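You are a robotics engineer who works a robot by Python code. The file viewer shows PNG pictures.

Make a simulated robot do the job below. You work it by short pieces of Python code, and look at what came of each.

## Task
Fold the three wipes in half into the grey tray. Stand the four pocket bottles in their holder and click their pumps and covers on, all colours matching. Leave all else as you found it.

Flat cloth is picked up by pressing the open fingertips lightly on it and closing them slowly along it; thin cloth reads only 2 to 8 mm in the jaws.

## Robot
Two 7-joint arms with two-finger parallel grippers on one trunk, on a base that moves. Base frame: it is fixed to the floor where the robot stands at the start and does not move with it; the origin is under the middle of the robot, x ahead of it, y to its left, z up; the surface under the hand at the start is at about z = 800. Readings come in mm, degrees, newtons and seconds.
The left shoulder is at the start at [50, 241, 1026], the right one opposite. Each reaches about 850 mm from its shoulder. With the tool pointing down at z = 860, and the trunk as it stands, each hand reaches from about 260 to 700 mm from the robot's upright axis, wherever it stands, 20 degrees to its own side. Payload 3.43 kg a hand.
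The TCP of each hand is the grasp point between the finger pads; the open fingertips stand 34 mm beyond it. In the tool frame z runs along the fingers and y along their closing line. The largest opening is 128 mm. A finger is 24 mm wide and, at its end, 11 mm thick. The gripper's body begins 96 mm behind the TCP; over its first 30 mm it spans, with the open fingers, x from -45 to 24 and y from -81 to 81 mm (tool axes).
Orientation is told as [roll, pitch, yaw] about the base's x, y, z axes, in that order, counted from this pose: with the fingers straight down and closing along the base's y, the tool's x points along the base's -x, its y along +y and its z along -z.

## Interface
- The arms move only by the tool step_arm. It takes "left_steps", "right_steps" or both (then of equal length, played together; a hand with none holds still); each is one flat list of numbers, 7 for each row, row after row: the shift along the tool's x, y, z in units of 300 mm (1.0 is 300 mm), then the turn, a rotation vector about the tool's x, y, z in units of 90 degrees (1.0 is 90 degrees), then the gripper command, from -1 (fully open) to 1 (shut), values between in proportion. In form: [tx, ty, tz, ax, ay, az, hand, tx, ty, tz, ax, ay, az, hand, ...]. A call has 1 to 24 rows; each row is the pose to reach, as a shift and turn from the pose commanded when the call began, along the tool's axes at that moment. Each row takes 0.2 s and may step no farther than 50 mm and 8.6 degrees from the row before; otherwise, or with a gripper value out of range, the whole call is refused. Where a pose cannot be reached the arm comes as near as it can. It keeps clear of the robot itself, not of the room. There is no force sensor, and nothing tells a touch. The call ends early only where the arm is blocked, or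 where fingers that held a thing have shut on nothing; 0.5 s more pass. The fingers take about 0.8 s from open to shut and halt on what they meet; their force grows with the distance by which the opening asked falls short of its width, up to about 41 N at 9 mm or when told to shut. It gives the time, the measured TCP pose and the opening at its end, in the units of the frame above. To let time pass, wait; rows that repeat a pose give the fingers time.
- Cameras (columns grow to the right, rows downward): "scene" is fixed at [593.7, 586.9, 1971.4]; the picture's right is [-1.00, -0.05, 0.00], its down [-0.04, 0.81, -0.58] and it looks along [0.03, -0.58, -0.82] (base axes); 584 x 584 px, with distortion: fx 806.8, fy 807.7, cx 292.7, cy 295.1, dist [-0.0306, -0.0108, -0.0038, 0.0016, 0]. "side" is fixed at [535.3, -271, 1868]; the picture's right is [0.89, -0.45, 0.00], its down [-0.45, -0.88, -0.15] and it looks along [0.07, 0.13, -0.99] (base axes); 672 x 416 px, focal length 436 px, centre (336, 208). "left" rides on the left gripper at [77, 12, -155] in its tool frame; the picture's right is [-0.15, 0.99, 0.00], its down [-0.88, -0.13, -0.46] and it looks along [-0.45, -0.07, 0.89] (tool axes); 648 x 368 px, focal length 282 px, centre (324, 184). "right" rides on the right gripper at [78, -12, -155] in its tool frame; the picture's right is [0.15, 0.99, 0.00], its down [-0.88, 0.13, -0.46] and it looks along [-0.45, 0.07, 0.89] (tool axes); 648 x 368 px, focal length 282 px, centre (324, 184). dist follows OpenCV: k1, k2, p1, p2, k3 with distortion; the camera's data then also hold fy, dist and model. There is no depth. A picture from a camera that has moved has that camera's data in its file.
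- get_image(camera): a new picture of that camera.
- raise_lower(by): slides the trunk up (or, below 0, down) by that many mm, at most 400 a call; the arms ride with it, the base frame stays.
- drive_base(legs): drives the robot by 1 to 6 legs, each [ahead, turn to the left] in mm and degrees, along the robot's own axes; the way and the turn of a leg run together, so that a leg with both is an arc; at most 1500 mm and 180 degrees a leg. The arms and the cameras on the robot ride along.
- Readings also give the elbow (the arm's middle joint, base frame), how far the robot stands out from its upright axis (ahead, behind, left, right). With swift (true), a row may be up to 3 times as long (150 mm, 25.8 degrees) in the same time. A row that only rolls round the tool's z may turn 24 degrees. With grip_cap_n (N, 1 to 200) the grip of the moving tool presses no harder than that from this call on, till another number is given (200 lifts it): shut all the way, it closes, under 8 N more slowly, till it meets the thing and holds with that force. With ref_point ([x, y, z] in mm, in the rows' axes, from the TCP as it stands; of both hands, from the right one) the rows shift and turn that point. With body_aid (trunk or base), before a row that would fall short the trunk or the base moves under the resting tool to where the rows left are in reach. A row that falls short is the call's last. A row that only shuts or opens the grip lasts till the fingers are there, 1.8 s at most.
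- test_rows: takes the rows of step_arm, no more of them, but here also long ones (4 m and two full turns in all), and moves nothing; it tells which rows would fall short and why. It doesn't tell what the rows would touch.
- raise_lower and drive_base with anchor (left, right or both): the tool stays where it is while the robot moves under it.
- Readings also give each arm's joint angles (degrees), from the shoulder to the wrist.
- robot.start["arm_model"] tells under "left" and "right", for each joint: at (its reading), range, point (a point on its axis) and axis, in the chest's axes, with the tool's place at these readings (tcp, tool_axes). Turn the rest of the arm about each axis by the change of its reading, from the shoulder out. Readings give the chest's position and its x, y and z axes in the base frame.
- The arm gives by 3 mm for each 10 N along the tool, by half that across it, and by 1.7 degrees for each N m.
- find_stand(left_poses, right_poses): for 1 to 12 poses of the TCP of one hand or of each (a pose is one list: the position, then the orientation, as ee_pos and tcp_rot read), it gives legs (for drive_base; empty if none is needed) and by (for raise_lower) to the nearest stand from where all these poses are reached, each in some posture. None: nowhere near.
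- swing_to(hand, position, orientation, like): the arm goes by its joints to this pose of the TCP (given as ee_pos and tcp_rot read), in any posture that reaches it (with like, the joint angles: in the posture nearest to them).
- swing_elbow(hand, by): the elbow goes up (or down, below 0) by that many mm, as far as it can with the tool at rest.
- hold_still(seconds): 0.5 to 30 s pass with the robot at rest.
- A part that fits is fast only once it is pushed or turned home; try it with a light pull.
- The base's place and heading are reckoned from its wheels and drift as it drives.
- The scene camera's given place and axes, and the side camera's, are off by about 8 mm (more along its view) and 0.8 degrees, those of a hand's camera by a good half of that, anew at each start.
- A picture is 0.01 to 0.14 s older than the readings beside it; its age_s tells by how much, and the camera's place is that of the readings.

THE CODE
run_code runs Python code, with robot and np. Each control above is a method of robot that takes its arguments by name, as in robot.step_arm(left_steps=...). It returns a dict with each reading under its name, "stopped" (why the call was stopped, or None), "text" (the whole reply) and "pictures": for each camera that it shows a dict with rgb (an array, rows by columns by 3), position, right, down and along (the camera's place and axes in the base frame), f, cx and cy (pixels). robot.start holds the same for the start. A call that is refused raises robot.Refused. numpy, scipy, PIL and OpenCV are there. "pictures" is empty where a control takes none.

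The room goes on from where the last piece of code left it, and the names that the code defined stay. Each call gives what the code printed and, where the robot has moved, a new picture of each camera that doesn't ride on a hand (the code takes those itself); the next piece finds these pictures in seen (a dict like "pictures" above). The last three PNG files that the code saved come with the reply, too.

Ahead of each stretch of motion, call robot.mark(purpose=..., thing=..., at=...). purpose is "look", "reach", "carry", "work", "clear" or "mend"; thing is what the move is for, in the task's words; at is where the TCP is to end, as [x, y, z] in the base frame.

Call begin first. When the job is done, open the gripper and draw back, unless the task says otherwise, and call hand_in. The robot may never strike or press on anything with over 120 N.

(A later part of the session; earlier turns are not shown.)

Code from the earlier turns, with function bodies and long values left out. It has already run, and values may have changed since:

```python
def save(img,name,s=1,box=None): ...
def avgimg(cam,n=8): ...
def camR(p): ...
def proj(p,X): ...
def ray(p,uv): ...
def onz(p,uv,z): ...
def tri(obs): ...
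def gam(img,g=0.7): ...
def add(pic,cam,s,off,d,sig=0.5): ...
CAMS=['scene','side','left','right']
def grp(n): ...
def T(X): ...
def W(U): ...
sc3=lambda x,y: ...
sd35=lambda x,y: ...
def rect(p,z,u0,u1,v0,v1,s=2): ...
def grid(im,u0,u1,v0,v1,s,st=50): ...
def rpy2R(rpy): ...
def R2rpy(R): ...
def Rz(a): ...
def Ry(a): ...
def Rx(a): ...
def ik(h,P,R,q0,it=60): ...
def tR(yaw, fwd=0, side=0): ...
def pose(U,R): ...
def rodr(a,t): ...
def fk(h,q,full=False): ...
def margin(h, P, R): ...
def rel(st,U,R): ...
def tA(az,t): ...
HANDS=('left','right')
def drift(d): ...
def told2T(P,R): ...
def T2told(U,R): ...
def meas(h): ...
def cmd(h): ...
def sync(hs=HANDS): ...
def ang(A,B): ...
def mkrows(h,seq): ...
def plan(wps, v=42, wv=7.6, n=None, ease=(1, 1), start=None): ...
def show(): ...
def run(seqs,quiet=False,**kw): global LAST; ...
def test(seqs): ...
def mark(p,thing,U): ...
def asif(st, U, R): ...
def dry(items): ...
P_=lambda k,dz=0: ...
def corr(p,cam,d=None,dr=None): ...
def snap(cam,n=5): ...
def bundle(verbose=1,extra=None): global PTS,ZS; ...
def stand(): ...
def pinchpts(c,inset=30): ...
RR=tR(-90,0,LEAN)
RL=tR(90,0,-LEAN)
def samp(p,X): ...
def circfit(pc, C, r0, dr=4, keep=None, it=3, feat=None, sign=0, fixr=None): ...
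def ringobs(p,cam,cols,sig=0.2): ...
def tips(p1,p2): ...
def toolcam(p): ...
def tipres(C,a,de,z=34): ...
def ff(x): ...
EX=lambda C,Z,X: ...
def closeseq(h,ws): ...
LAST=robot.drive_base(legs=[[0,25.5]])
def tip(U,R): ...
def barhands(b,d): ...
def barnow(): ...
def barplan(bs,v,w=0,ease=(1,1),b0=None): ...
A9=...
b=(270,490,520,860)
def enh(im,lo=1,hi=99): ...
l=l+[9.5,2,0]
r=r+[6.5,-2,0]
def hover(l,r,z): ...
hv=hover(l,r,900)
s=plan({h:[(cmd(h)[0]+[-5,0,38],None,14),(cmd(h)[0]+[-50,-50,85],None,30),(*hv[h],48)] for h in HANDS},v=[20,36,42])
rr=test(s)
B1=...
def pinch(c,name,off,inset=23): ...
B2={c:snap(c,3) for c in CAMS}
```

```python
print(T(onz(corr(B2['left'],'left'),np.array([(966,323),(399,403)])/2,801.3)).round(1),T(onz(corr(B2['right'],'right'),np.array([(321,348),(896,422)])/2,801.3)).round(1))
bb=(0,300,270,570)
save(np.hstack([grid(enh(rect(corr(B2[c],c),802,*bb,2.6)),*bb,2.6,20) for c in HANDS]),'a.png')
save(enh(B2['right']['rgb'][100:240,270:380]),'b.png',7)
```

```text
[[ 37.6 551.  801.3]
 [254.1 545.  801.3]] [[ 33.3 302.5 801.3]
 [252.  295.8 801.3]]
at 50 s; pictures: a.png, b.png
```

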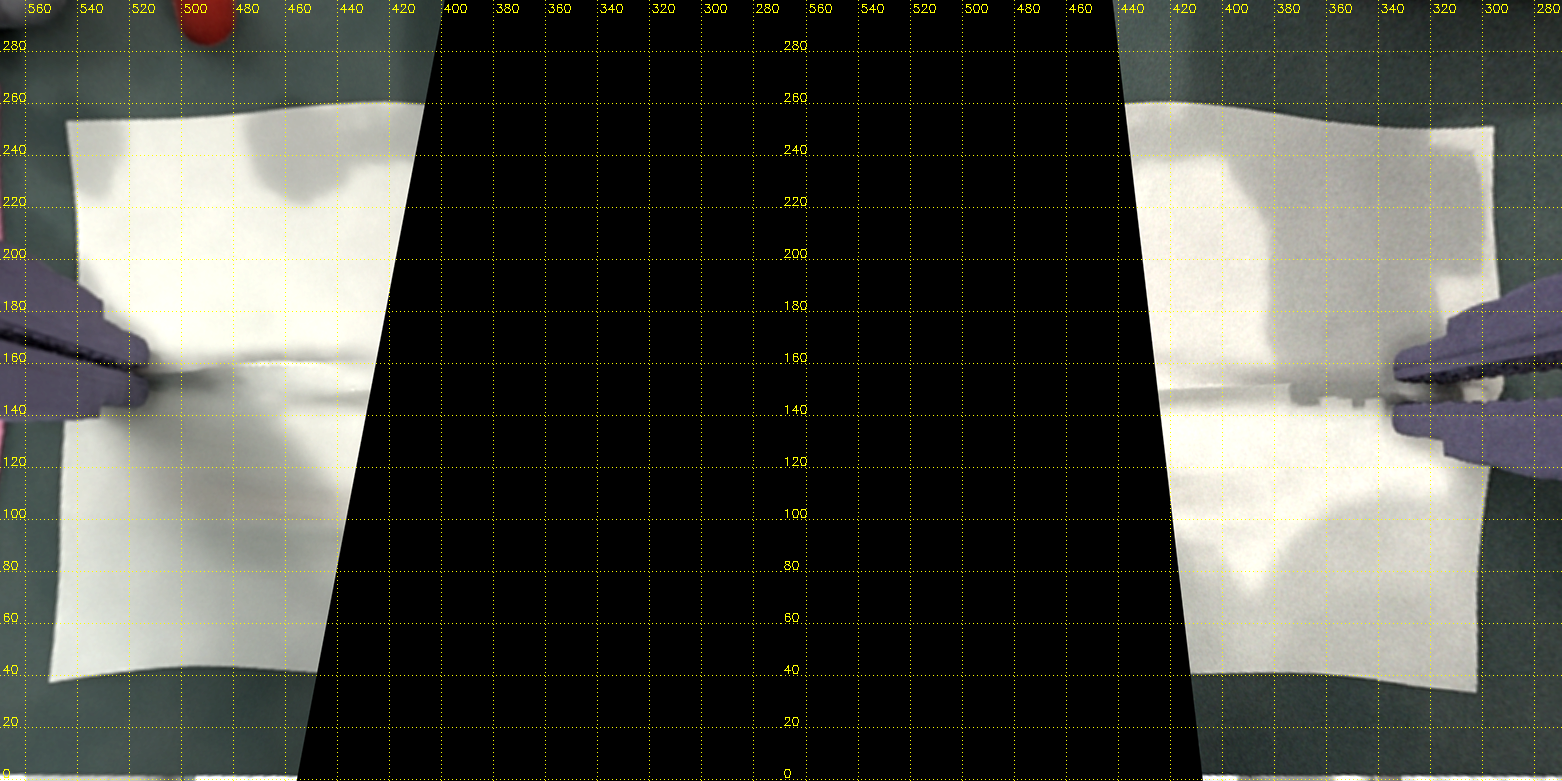

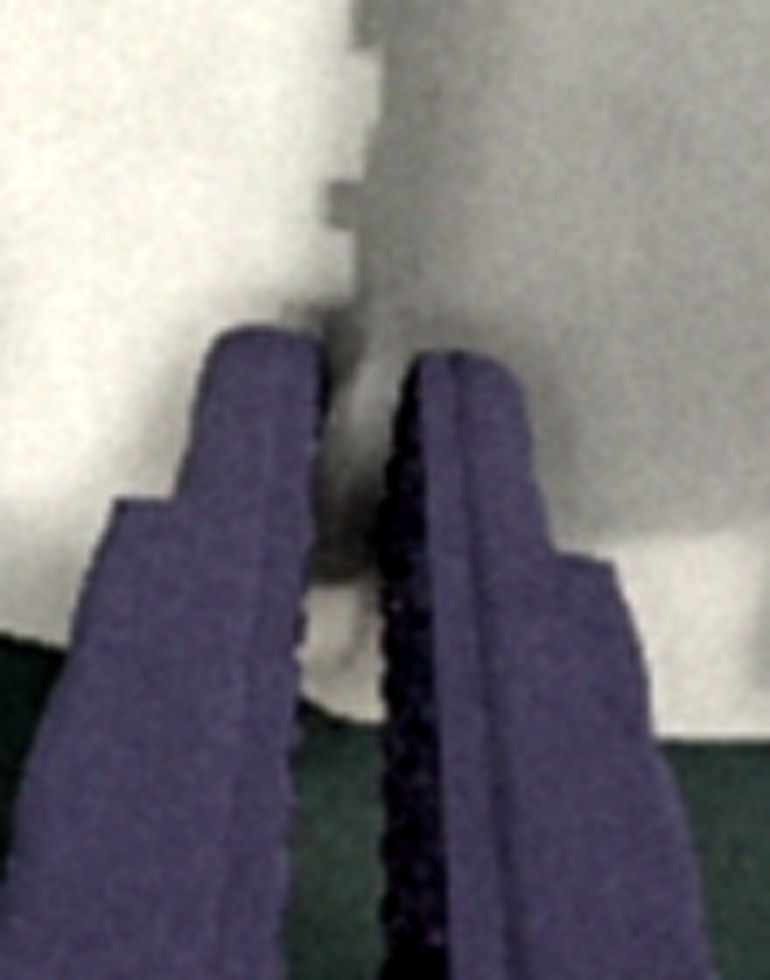

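```python
bn,d=barnow(); print(bn,d)
s=barplan([(bn[0],bn[1],890,bn[3],0),(bn[0]+35,bn[1]+55,960,-1,2),(340,650,968,0,14),(443,692,945,0,22)],[22,28,36,22])
print(len(s['left'])); rr=test(s)
if 'every row' in rr['text']:
    mark('carry','white wipe',s['left'][-1][0]); run(s)
    B3={c:snap(c,3) for c in CAMS}
    save(B3['left']['rgb'],'a.png',2); save(B3['right']['rgb'],'b.png',2); save(gam(B3['scene']['rgb']),'c.png',3.5,(20,250,330,584))
```

```text
[152.49707204 423.52326192 799.12938026  -1.88121925   0.        ] 202.09240952044092
21
every row is in reach
left U [430.5 796.3 976.6] err [0.2 0.3 0.2] [-0.  -0.1 -0.2] w 2.5 q [108.4, 34.3, -109.8, 69.0, -76.2, 64.7, -68.3]
right U [431.1 588.1 976.2] err [ 0.7  0.1 -0.2] [ 0.1  0.1 -0.1] w 8.3 q [102.7, 1.9, -98.2, 60.8, -93.8, 76.7, -20.9]
t 54.4 chest [189.2, -40.2, 1125.9]
at 55 s; pictures: scene, side, a.png, b.png, c.png
```

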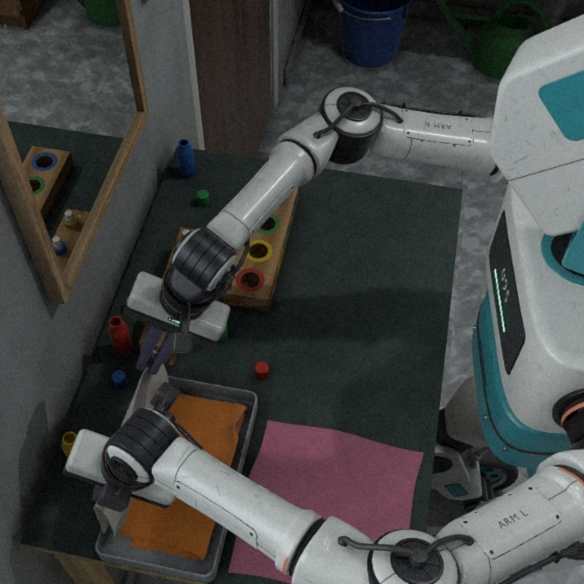

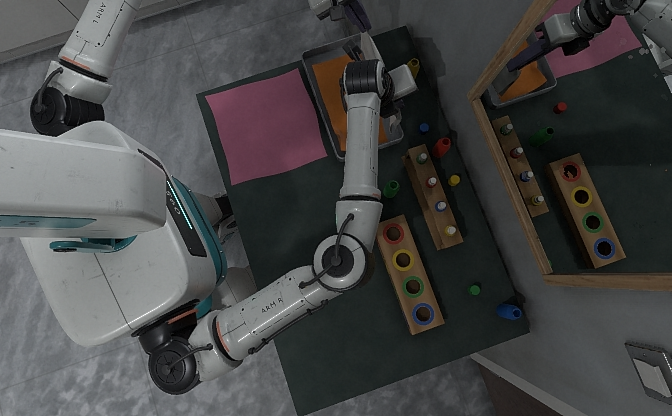

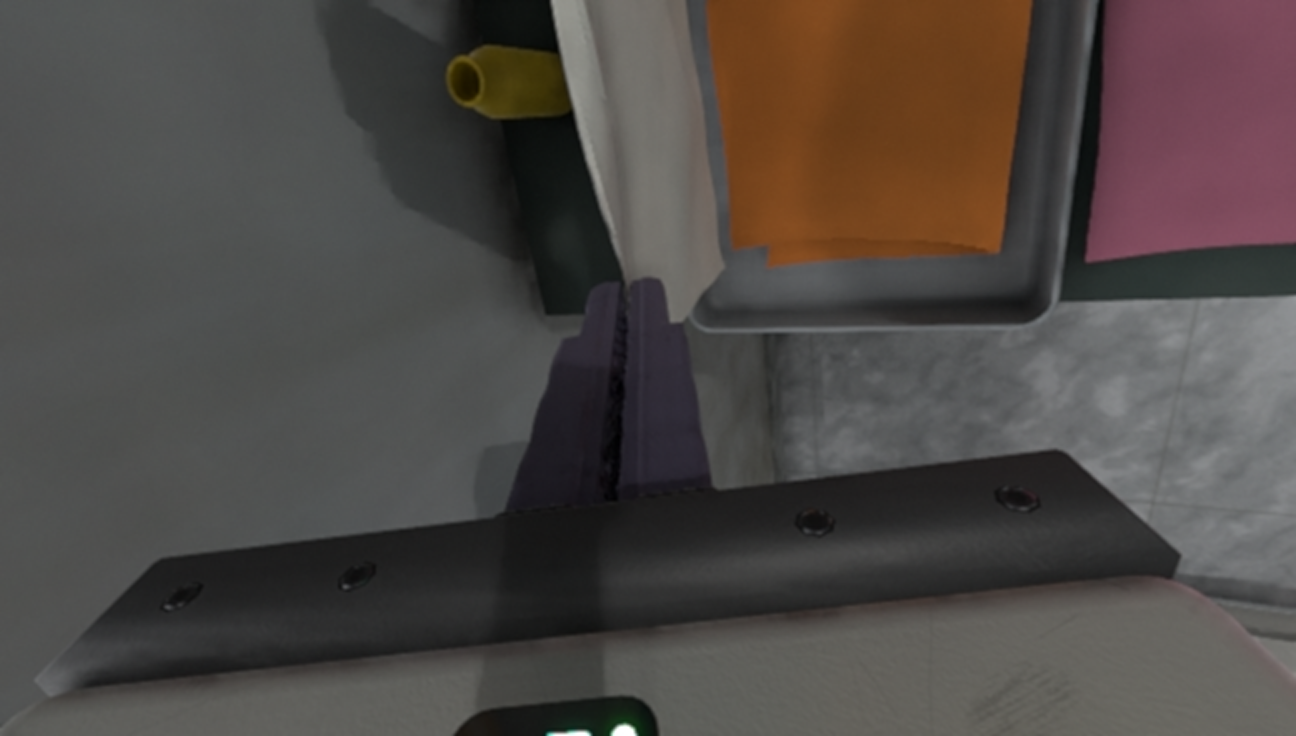

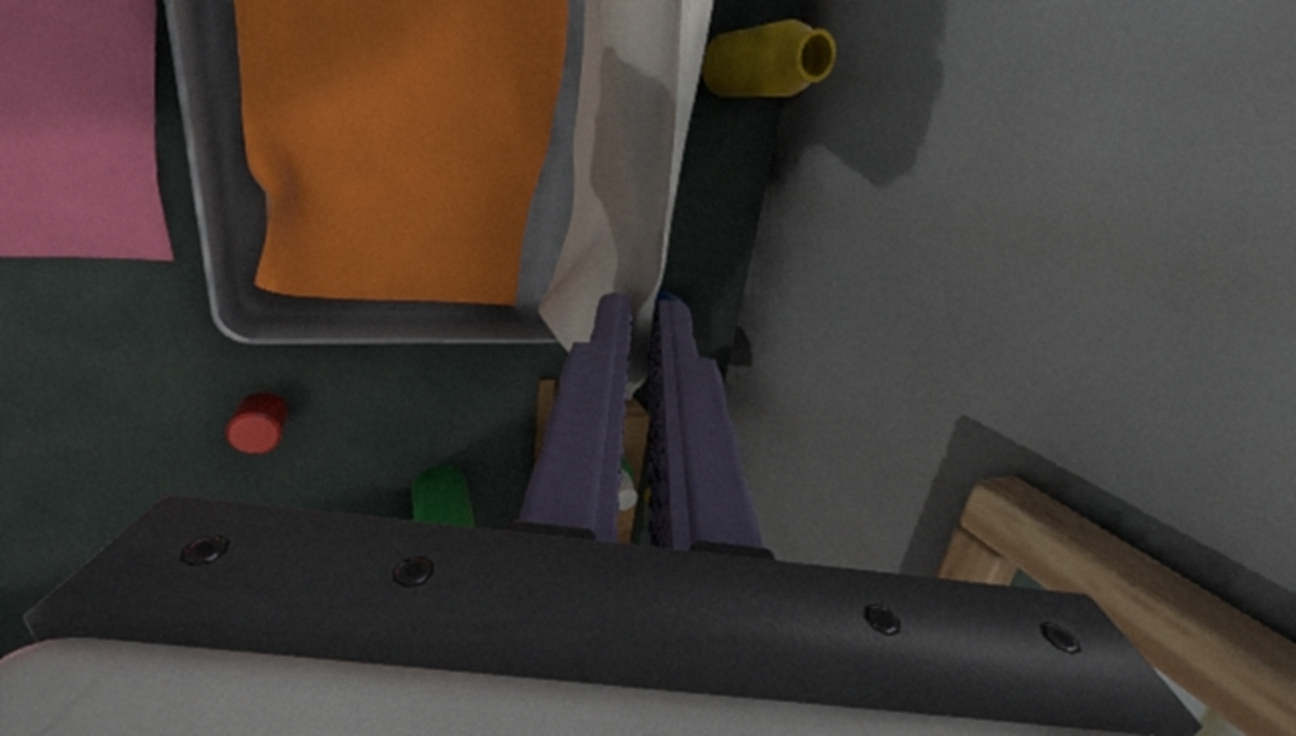

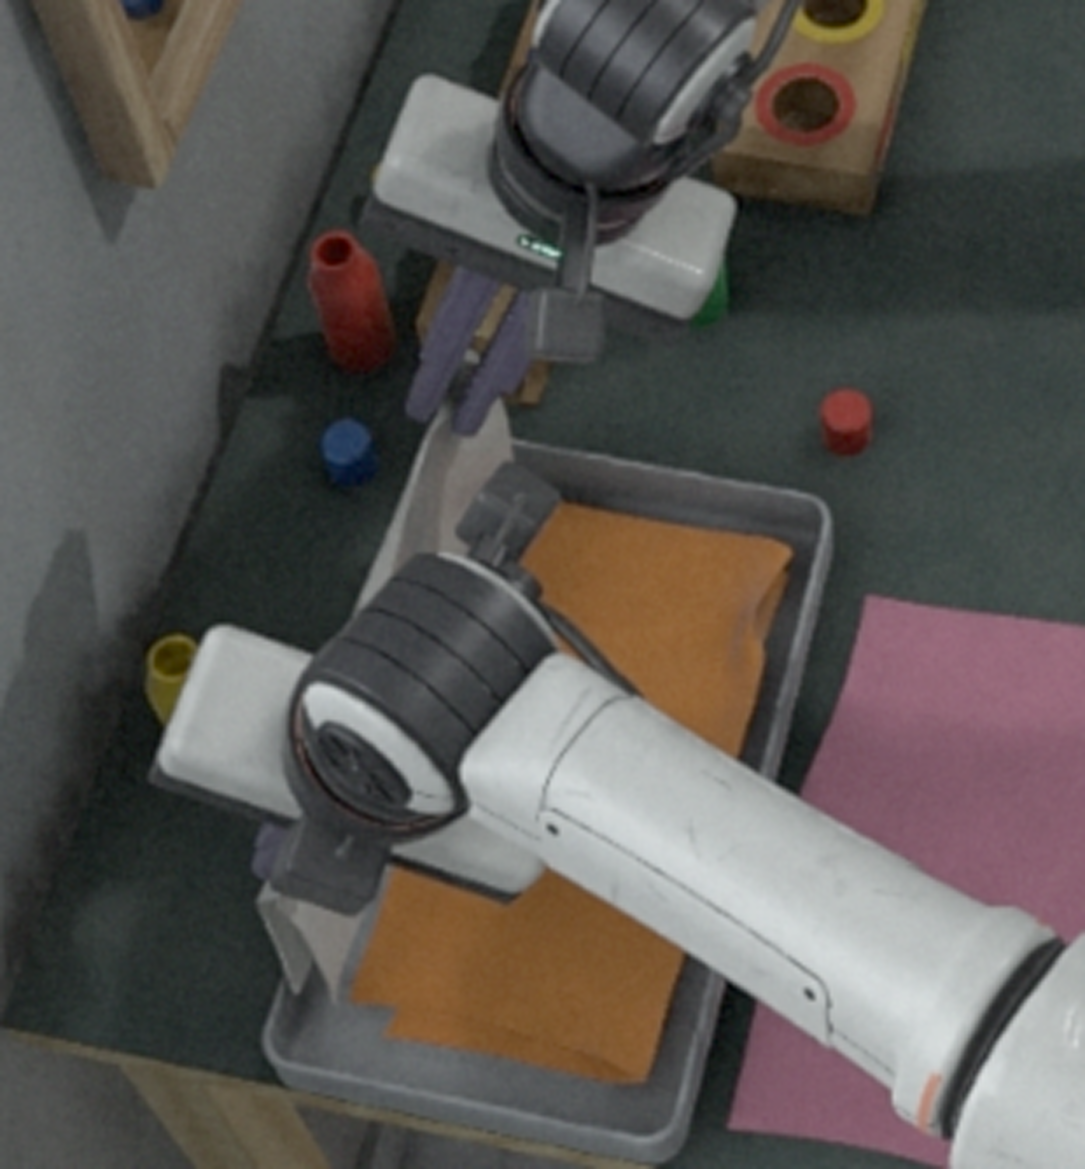

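```python
s=barplan([(435,692,913,0,22),(388,692,860,0,24),(350,692,832,0,22),(323,692,811,0,12)],[14,18,16,11])
print(len(s['left'])); rr=test(s)
if 'every row' in rr['text']:
    mark('work','white wipe',s['left'][-1][0]); run(s)
    B4={c:snap(c,3) for c in CAMS}
    save(B4['left']['rgb'],'a.png',2); save(B4['right']['rgb'],'b.png',2); save(gam(B4['scene']['rgb']),'c.png',3.5,(20,250,330,584))
```

```text
14
every row is in reach
left U [315.8 795.8 844. ] err [-0.1 -0.2 -0.1] [ 0.  -0.2 -0.1] w 2.5 q [103.8, 45.7, -119.1, 92.9, -83.7, 57.8, -56.0]
right U [316.5 588.3 844.3] err [0.5 0.3 0.2] [ 0.1 -0.  -0.1] w 8.3 q [93.7, 5.8, -104.1, 82.0, -96.5, 71.1, -2.2]
t 60.8 chest [189.2, -40.2, 1124.6]
at 61 s; pictures: scene, side, a.png, b.png, c.png
```

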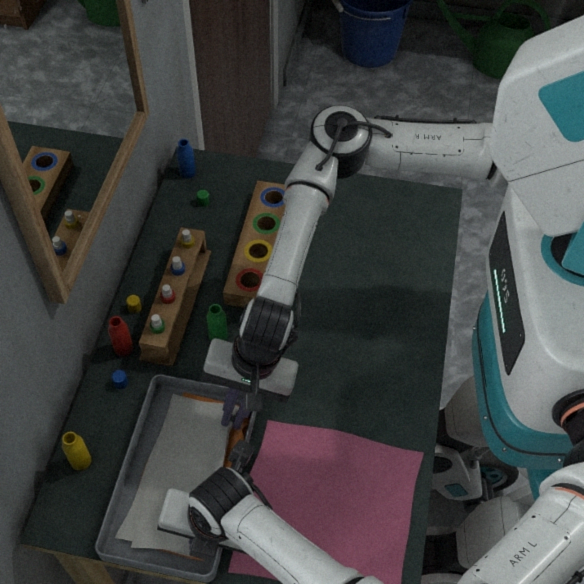

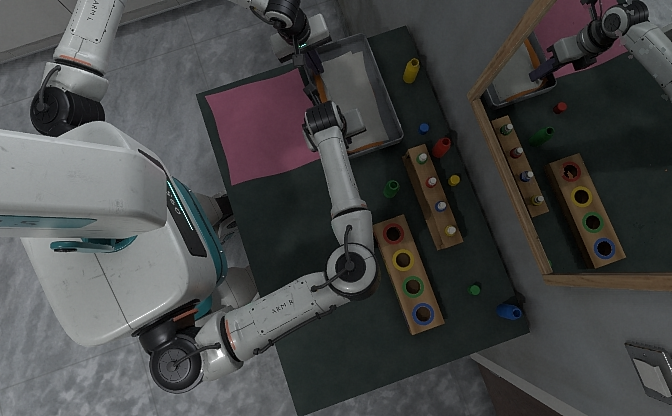

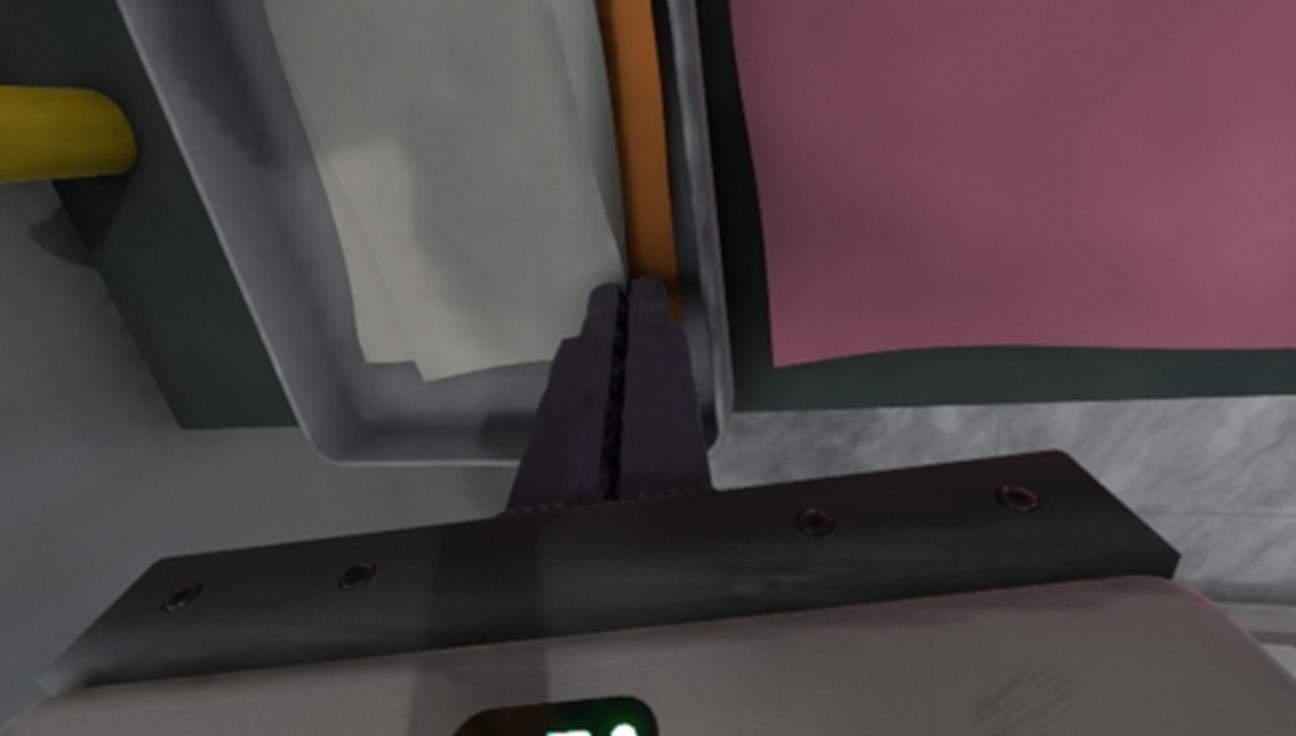

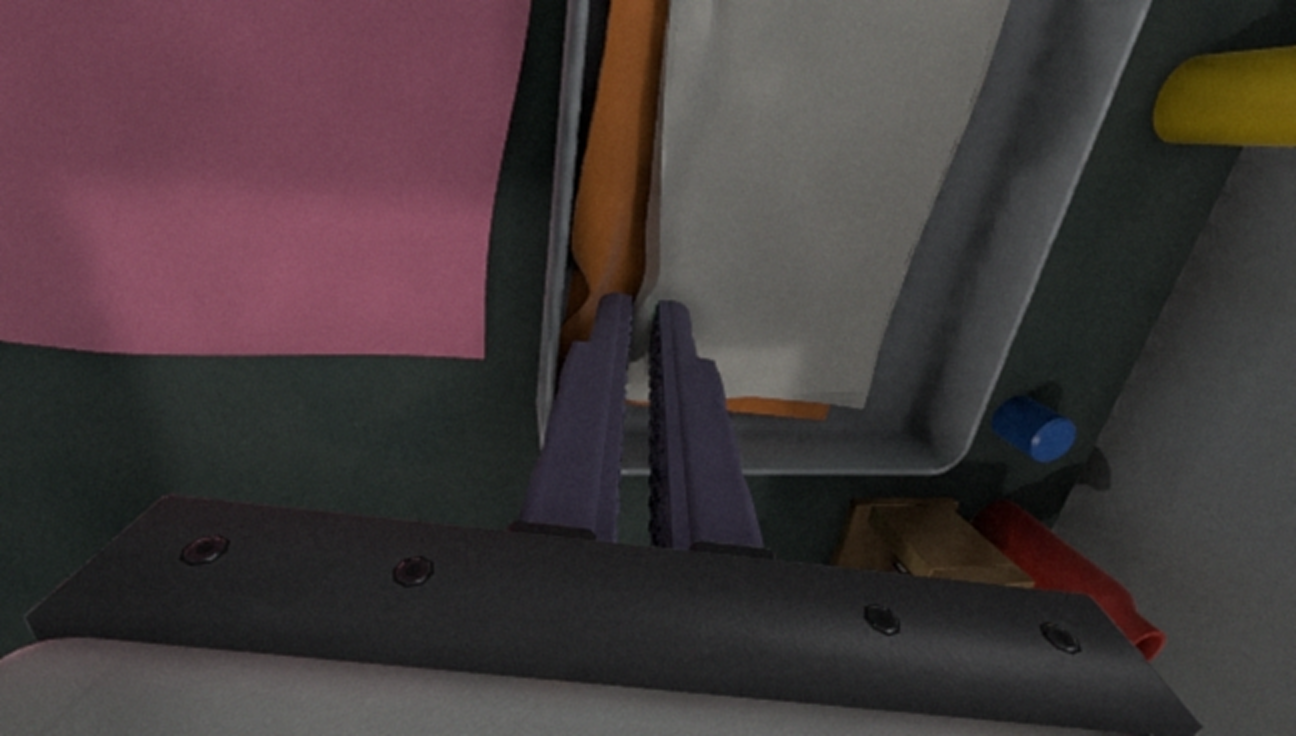

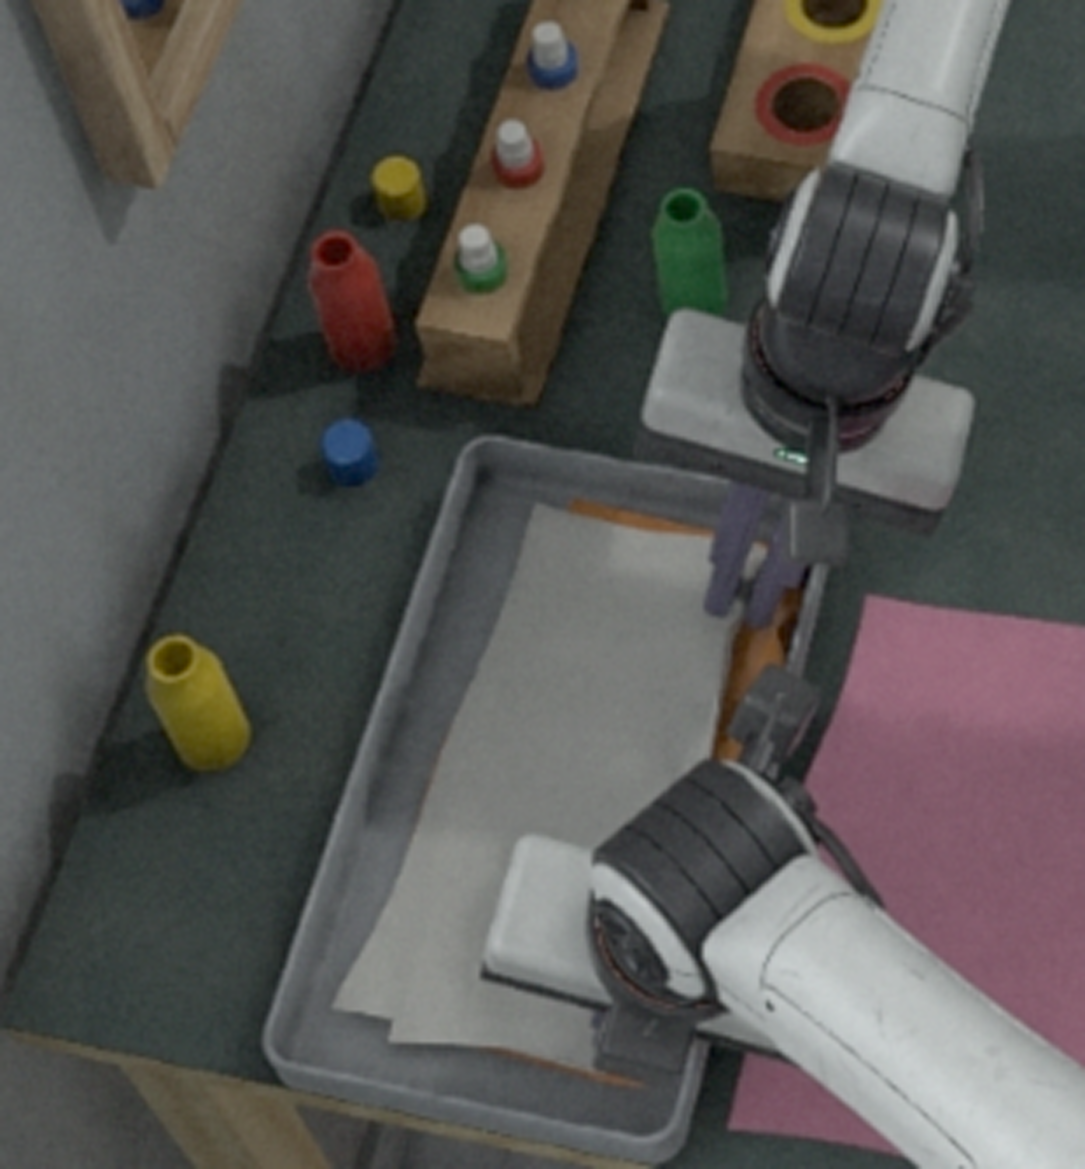

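```python
mark('clear','white wipe',cmd('left')[0]+[-5,0,38])
run({'left':closeseq('left',[14]),'right':closeseq('right',[19])},True)
l,r=pinchpts('p',25); l=l+[4.5,2,0]; r=r+[5,-2,0]; hv=hover(l,r,880)
s=plan({h:[(cmd(h)[0]+[-4,0,36],None,19),(cmd(h)[0]+[-60,0,58],None,32),(*hv[h],46)] for h in HANDS},v=[20,30,36])
rr=test(s)
if 'every row' in rr['text']:
    mark('reach','pink wipe',hv['left'][0]); run(s)
    C1={c:snap(c,6) for c in CAMS}
    save(C1['left']['rgb'],'a.png',2); save(C1['right']['rgb'],'b.png',2)
    save(np.vstack([grid(enh(rect(corr(C1[c],c),808,*b,3)),*b,3,20) for c in ('scene','side')]),'c.png')
```

```text
every row is in reach
left U [151.5 802.5 880. ] err [-0.2  0.4 -0. ] [0.1 0.  0.2] w 44.6 q [114.4, 65.1, -120.7, 120.3, -81.6, 74.6, -49.4]
right U [148.4 599.2 879.9] err [-0.1  0.5 -0.1] [-0.2 -0.1 -0. ] w 44.2 q [96.2, 3.5, -97.5, 102.0, -87.1, 77.3, 18.8]
t 63.8 chest [189.3, -40.2, 1125.6]
at 64 s; pictures: scene, side, a.png, b.png, c.png
```

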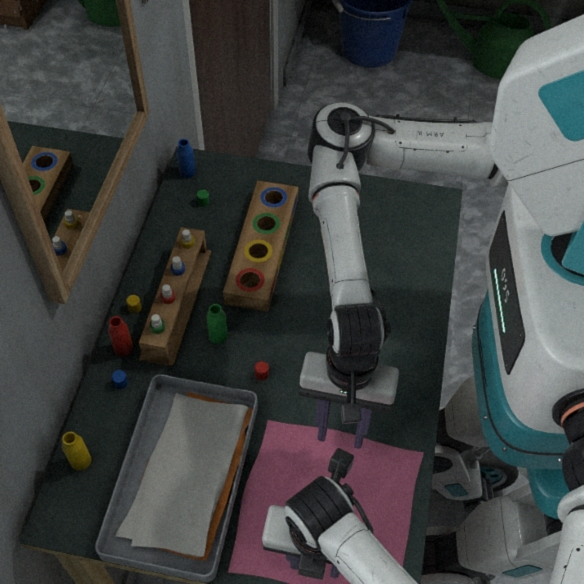

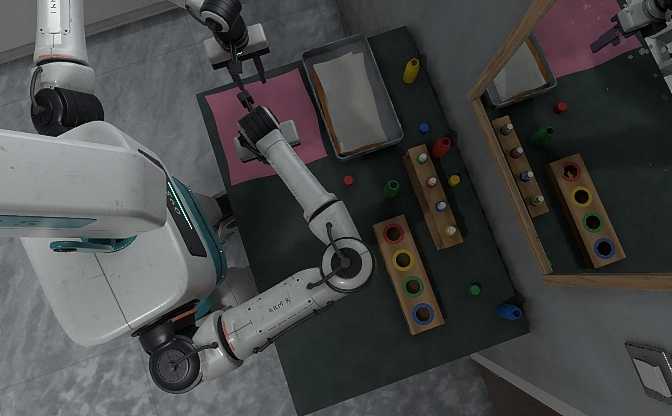

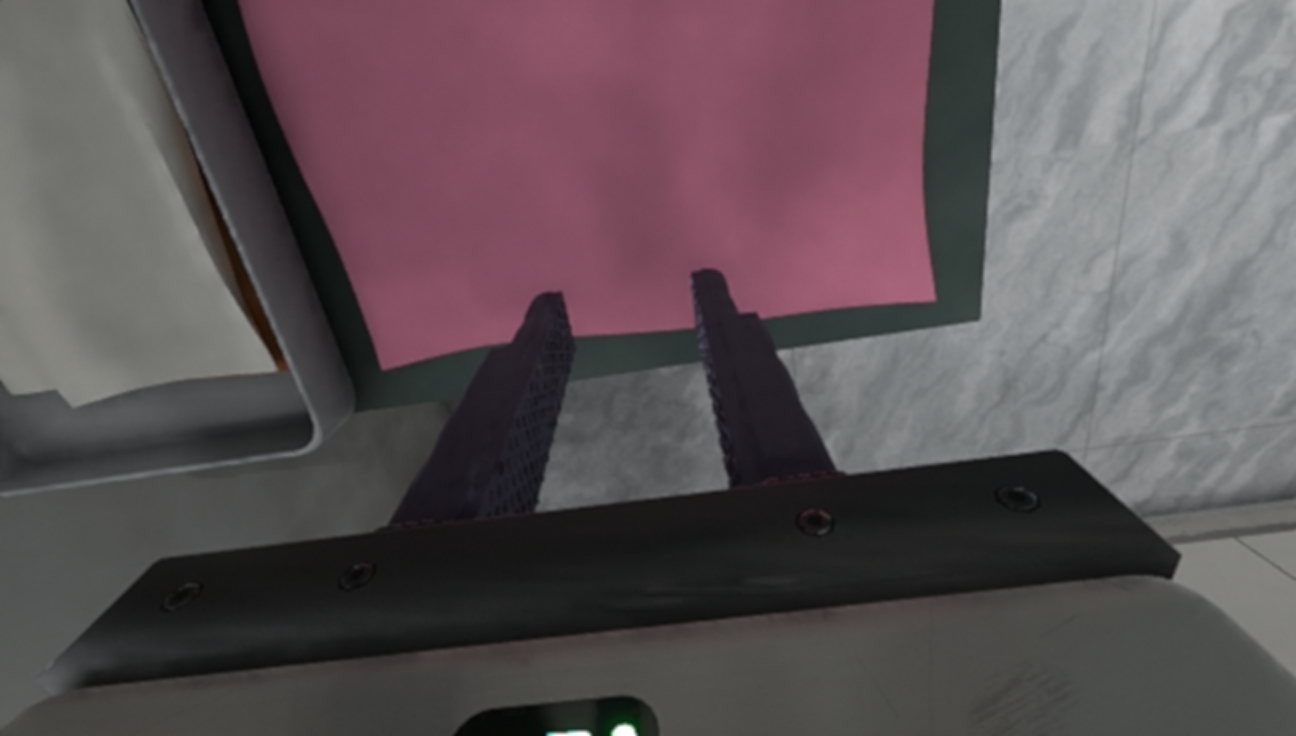

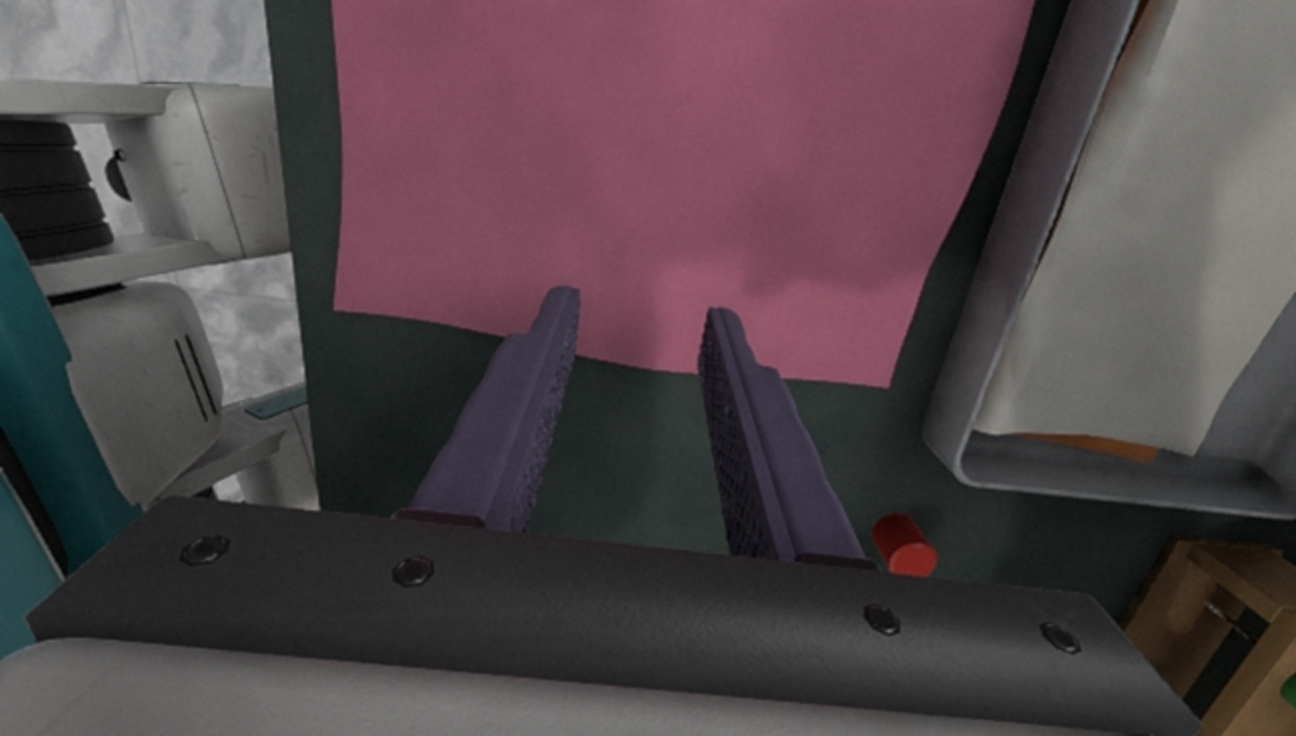

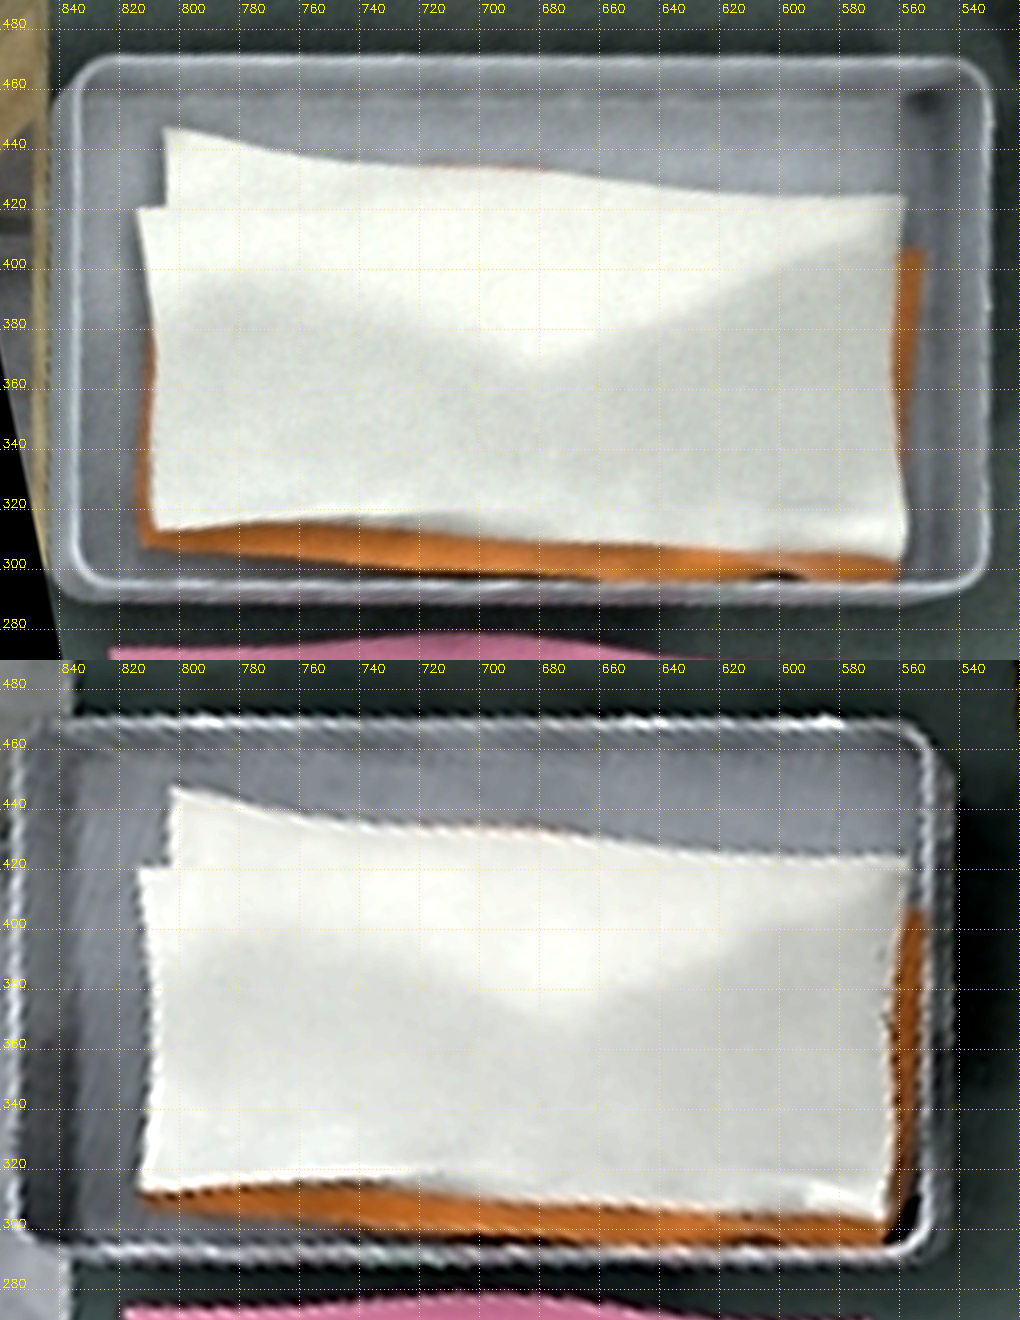

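```python
add(C1['left'],'left',2,(0,0),dict(p_nl=(936,301),p_fl=(383,371),t_nl=(980,320)))
add(C1['right'],'right',2,(0,0),dict(p_nr=(334,310),p_fr=(889,388)))
bundle(1,EX)
pinch('p','pink wipe',(4.5,5),25)
C2={c:snap(c,3) for c in CAMS}
save(C2['left']['rgb'],'a.png',2); save(C2['right']['rgb'],'b.png',2)
bb=(0,300,545,845)
save(np.hstack([grid(enh(rect(corr(C2[c],c),802,*bb,2.6)),*bb,2.6,20) for c in HANDS]),'c.png')
```

```text
cost 94.1 662
scene [ 6.14  7.59  1.52 -0.33 -0.53  0.39] [2.9  2.84 1.84 0.11 0.12 0.1 ]
side [ 1.49  0.32 -5.18 -0.14  0.35 -0.54] [3.04 2.81 1.1  0.15 0.16 0.09]
left [ 5.24  3.9   0.04  0.13 -0.3  -0.25] [0.28 0.3  0.44 0.07 0.06 0.06]
right [ 2.56 -1.78  1.27 -0.12 -0.   -0.14] [0.29 0.31 0.43 0.07 0.06 0.06]
stand 1 [ 1.34  3.47  0.13  0.03 -0.04  0.41]
stand 2 [ 1.03  0.67 -0.22  0.02  0.01  0.09]
{'B': (882.2, 0.8), 'C': (823.0, 0.7), 'P': (888.5, 0.7), 'cloth': (800.8, 0.6), 'holder': (835.3, 0.6), 'rack': (859.6, 0.8), 'table': (798.7, 0.8)}
  outlier left h_fl [1.3 0.6]
  outlier right Cgreen [-1.3  0.4]
left U [152.2 802.3 836.3] err [0.3 0.1 3.3] [0.2 0.  0.2] w 44.6 q [110.2, 63.3, -124.8, 119.1, -86.3, 68.0, -48.7]
right U [148.5 598.9 836.1] err [-0.   0.2  3.1] [-0.2 -0.1  0. ] w 44.2 q [92.9, 2.6, -102.5, 100.9, -91.2, 72.9, 19.1]
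t 65.0 chest [188.4, -40.7, 1125.3]
left U [151.3 802.  836.3] err [-0.6 -0.3  3.3] [ 0.   0.  -0.1] w 2.3 q [110.1, 63.5, -124.6, 119.2, -86.1, 68.1, -49.2]
right U [148.9 599.3 836.4] err [0.3 0.6 3.4] [ 0.6 -0.2  0. ] w 3.5 q [92.8, 3.0, -102.4, 101.5, -91.7, 72.3, 19.4]
t 72.4 chest [188.2, -40.7, 1125.0]
at 72 s; pictures: scene, side, a.png, b.png, c.png
```

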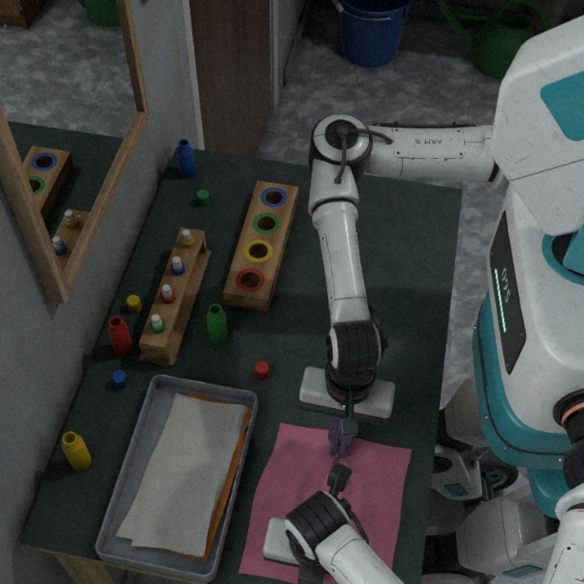

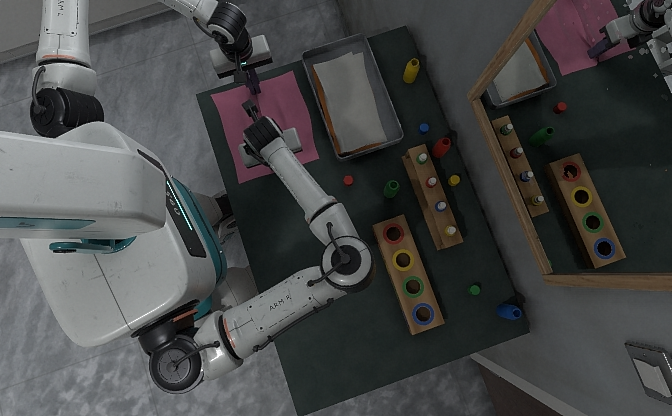

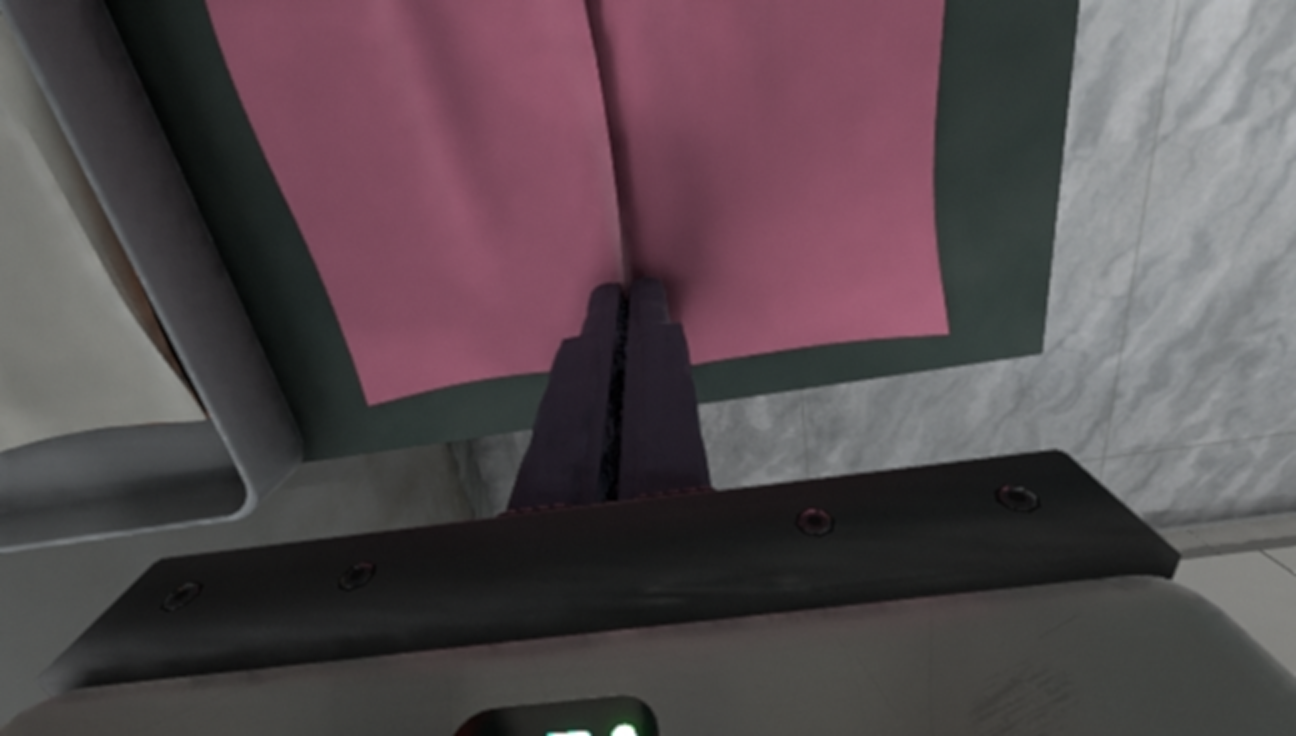

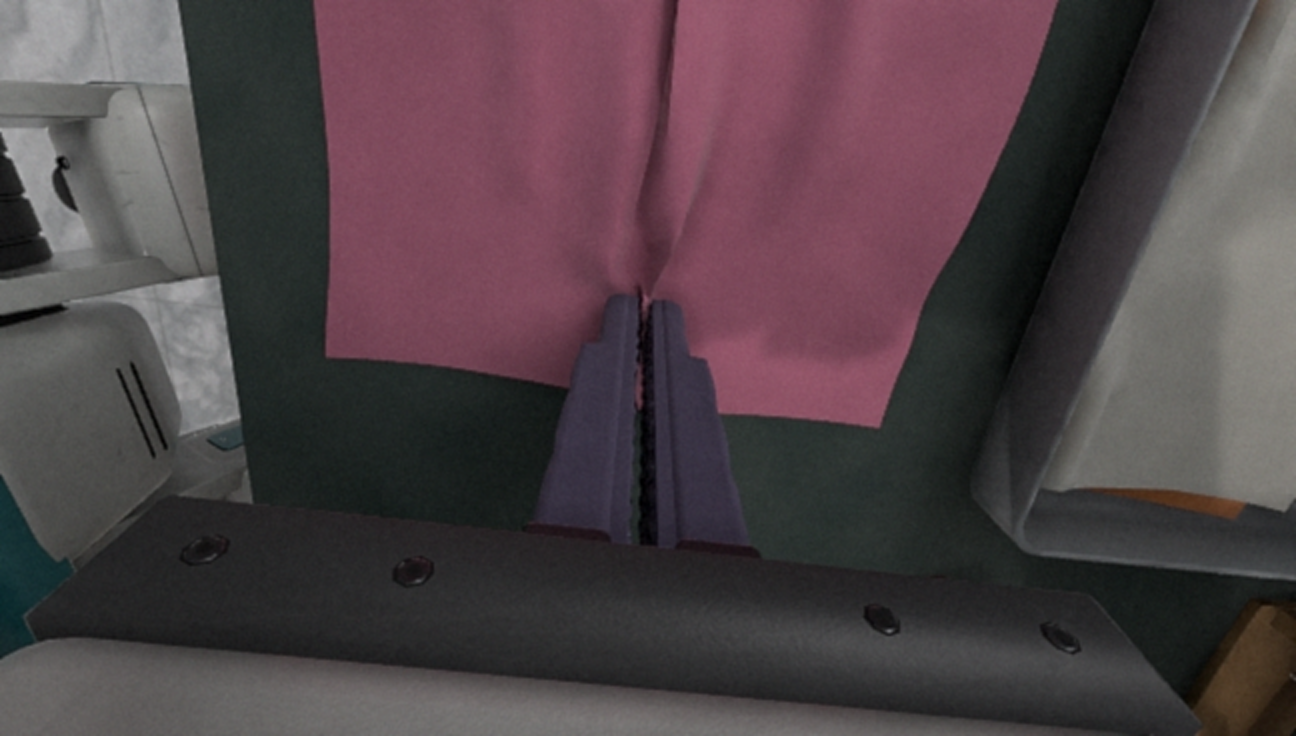

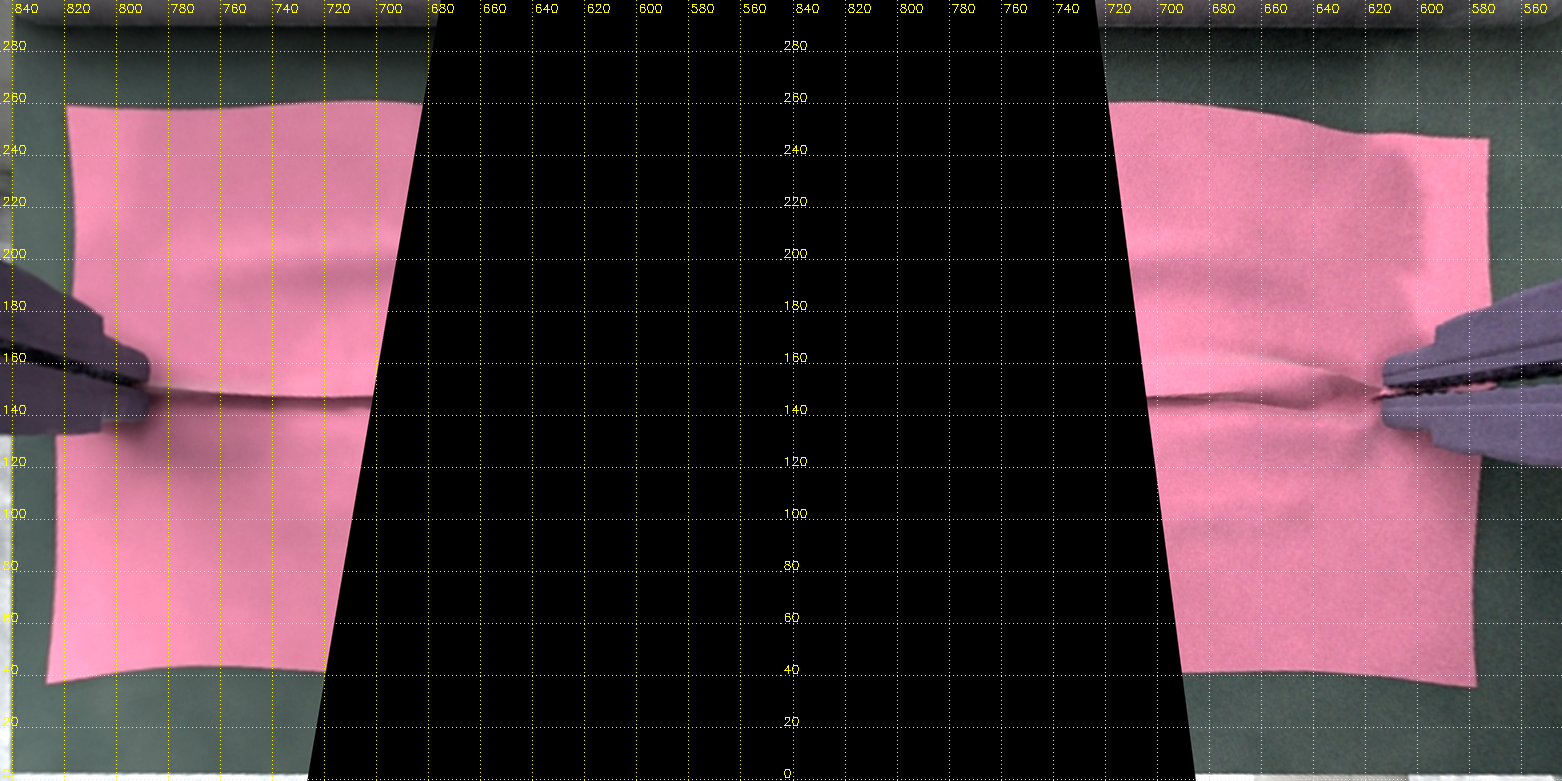

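```python
bn,d=barnow(); print(bn,d)
s=barplan([(bn[0],bn[1],890,bn[3],0),(bn[0]+45,698,958,-1,4),(335,693,968,0,15),(441,691,948,0,22)],[22,28,32,20])
print(len(s['left'])); rr=test(s)
if 'every row' in rr['text']:
    mark('carry','pink wipe',s['left'][-1][0]); run(s)
    C3={c:snap(c,2) for c in CAMS}
    assert 1<LAST['left_width']<10 and 1<LAST['right_width']<10
    s=barplan([(434,691,917,0,22),(390,691,866,0,24),(356,691,838,0,22),(330,691,816,0,14)],[14,18,16,11])
    mark('work','pink wipe',s['left'][-1][0]); run(s)
    C4={c:snap(c,3) for c in CAMS}
    save(C4['left']['rgb'],'a.png',2); save(C4['right']['rgb'],'b.png',2); save(gam(C4['scene']['rgb']),'c.png',3.5,(20,250,330,584))
```

```text
[150.20383981 700.49340953 799.12938026  -0.94374974  -0.        ] 197.662031934874
19
every row is in reach
left U [428.2 793.1 979.5] err [-0.1  0.3  0.1] [-0.   0.1 -0. ] w 2.3 q [108.7, 34.3, -109.4, 69.8, -76.6, 65.3, -67.3]
right U [428.6 589.7 978.6] err [ 0.3  0.5 -0.8] [-0.2  0.2  0. ] w 2.8 q [102.3, 1.6, -96.8, 60.7, -94.9, 78.1, -21.0]
t 76.7 chest [189.3, -40.2, 1125.7]
left U [321.7 793.1 849.3] err [-0.1  0.3  0.4] [ 0.1 -0.2  0.1] w 2.3 q [104.6, 45.6, -119.7, 93.7, -85.0, 56.0, -54.5]
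right U [322.1 590.  850. ] err [0.3 0.8 1.1] [-0.1 -0.2 -0.1] w 3.0 q [93.4, 5.5, -103.2, 82.1, -99.2, 72.2, -1.5]
t 80.3 chest [189.1, -40.3, 1126.2]
at 80 s; pictures: scene, side, a.png, b.png, c.png
```

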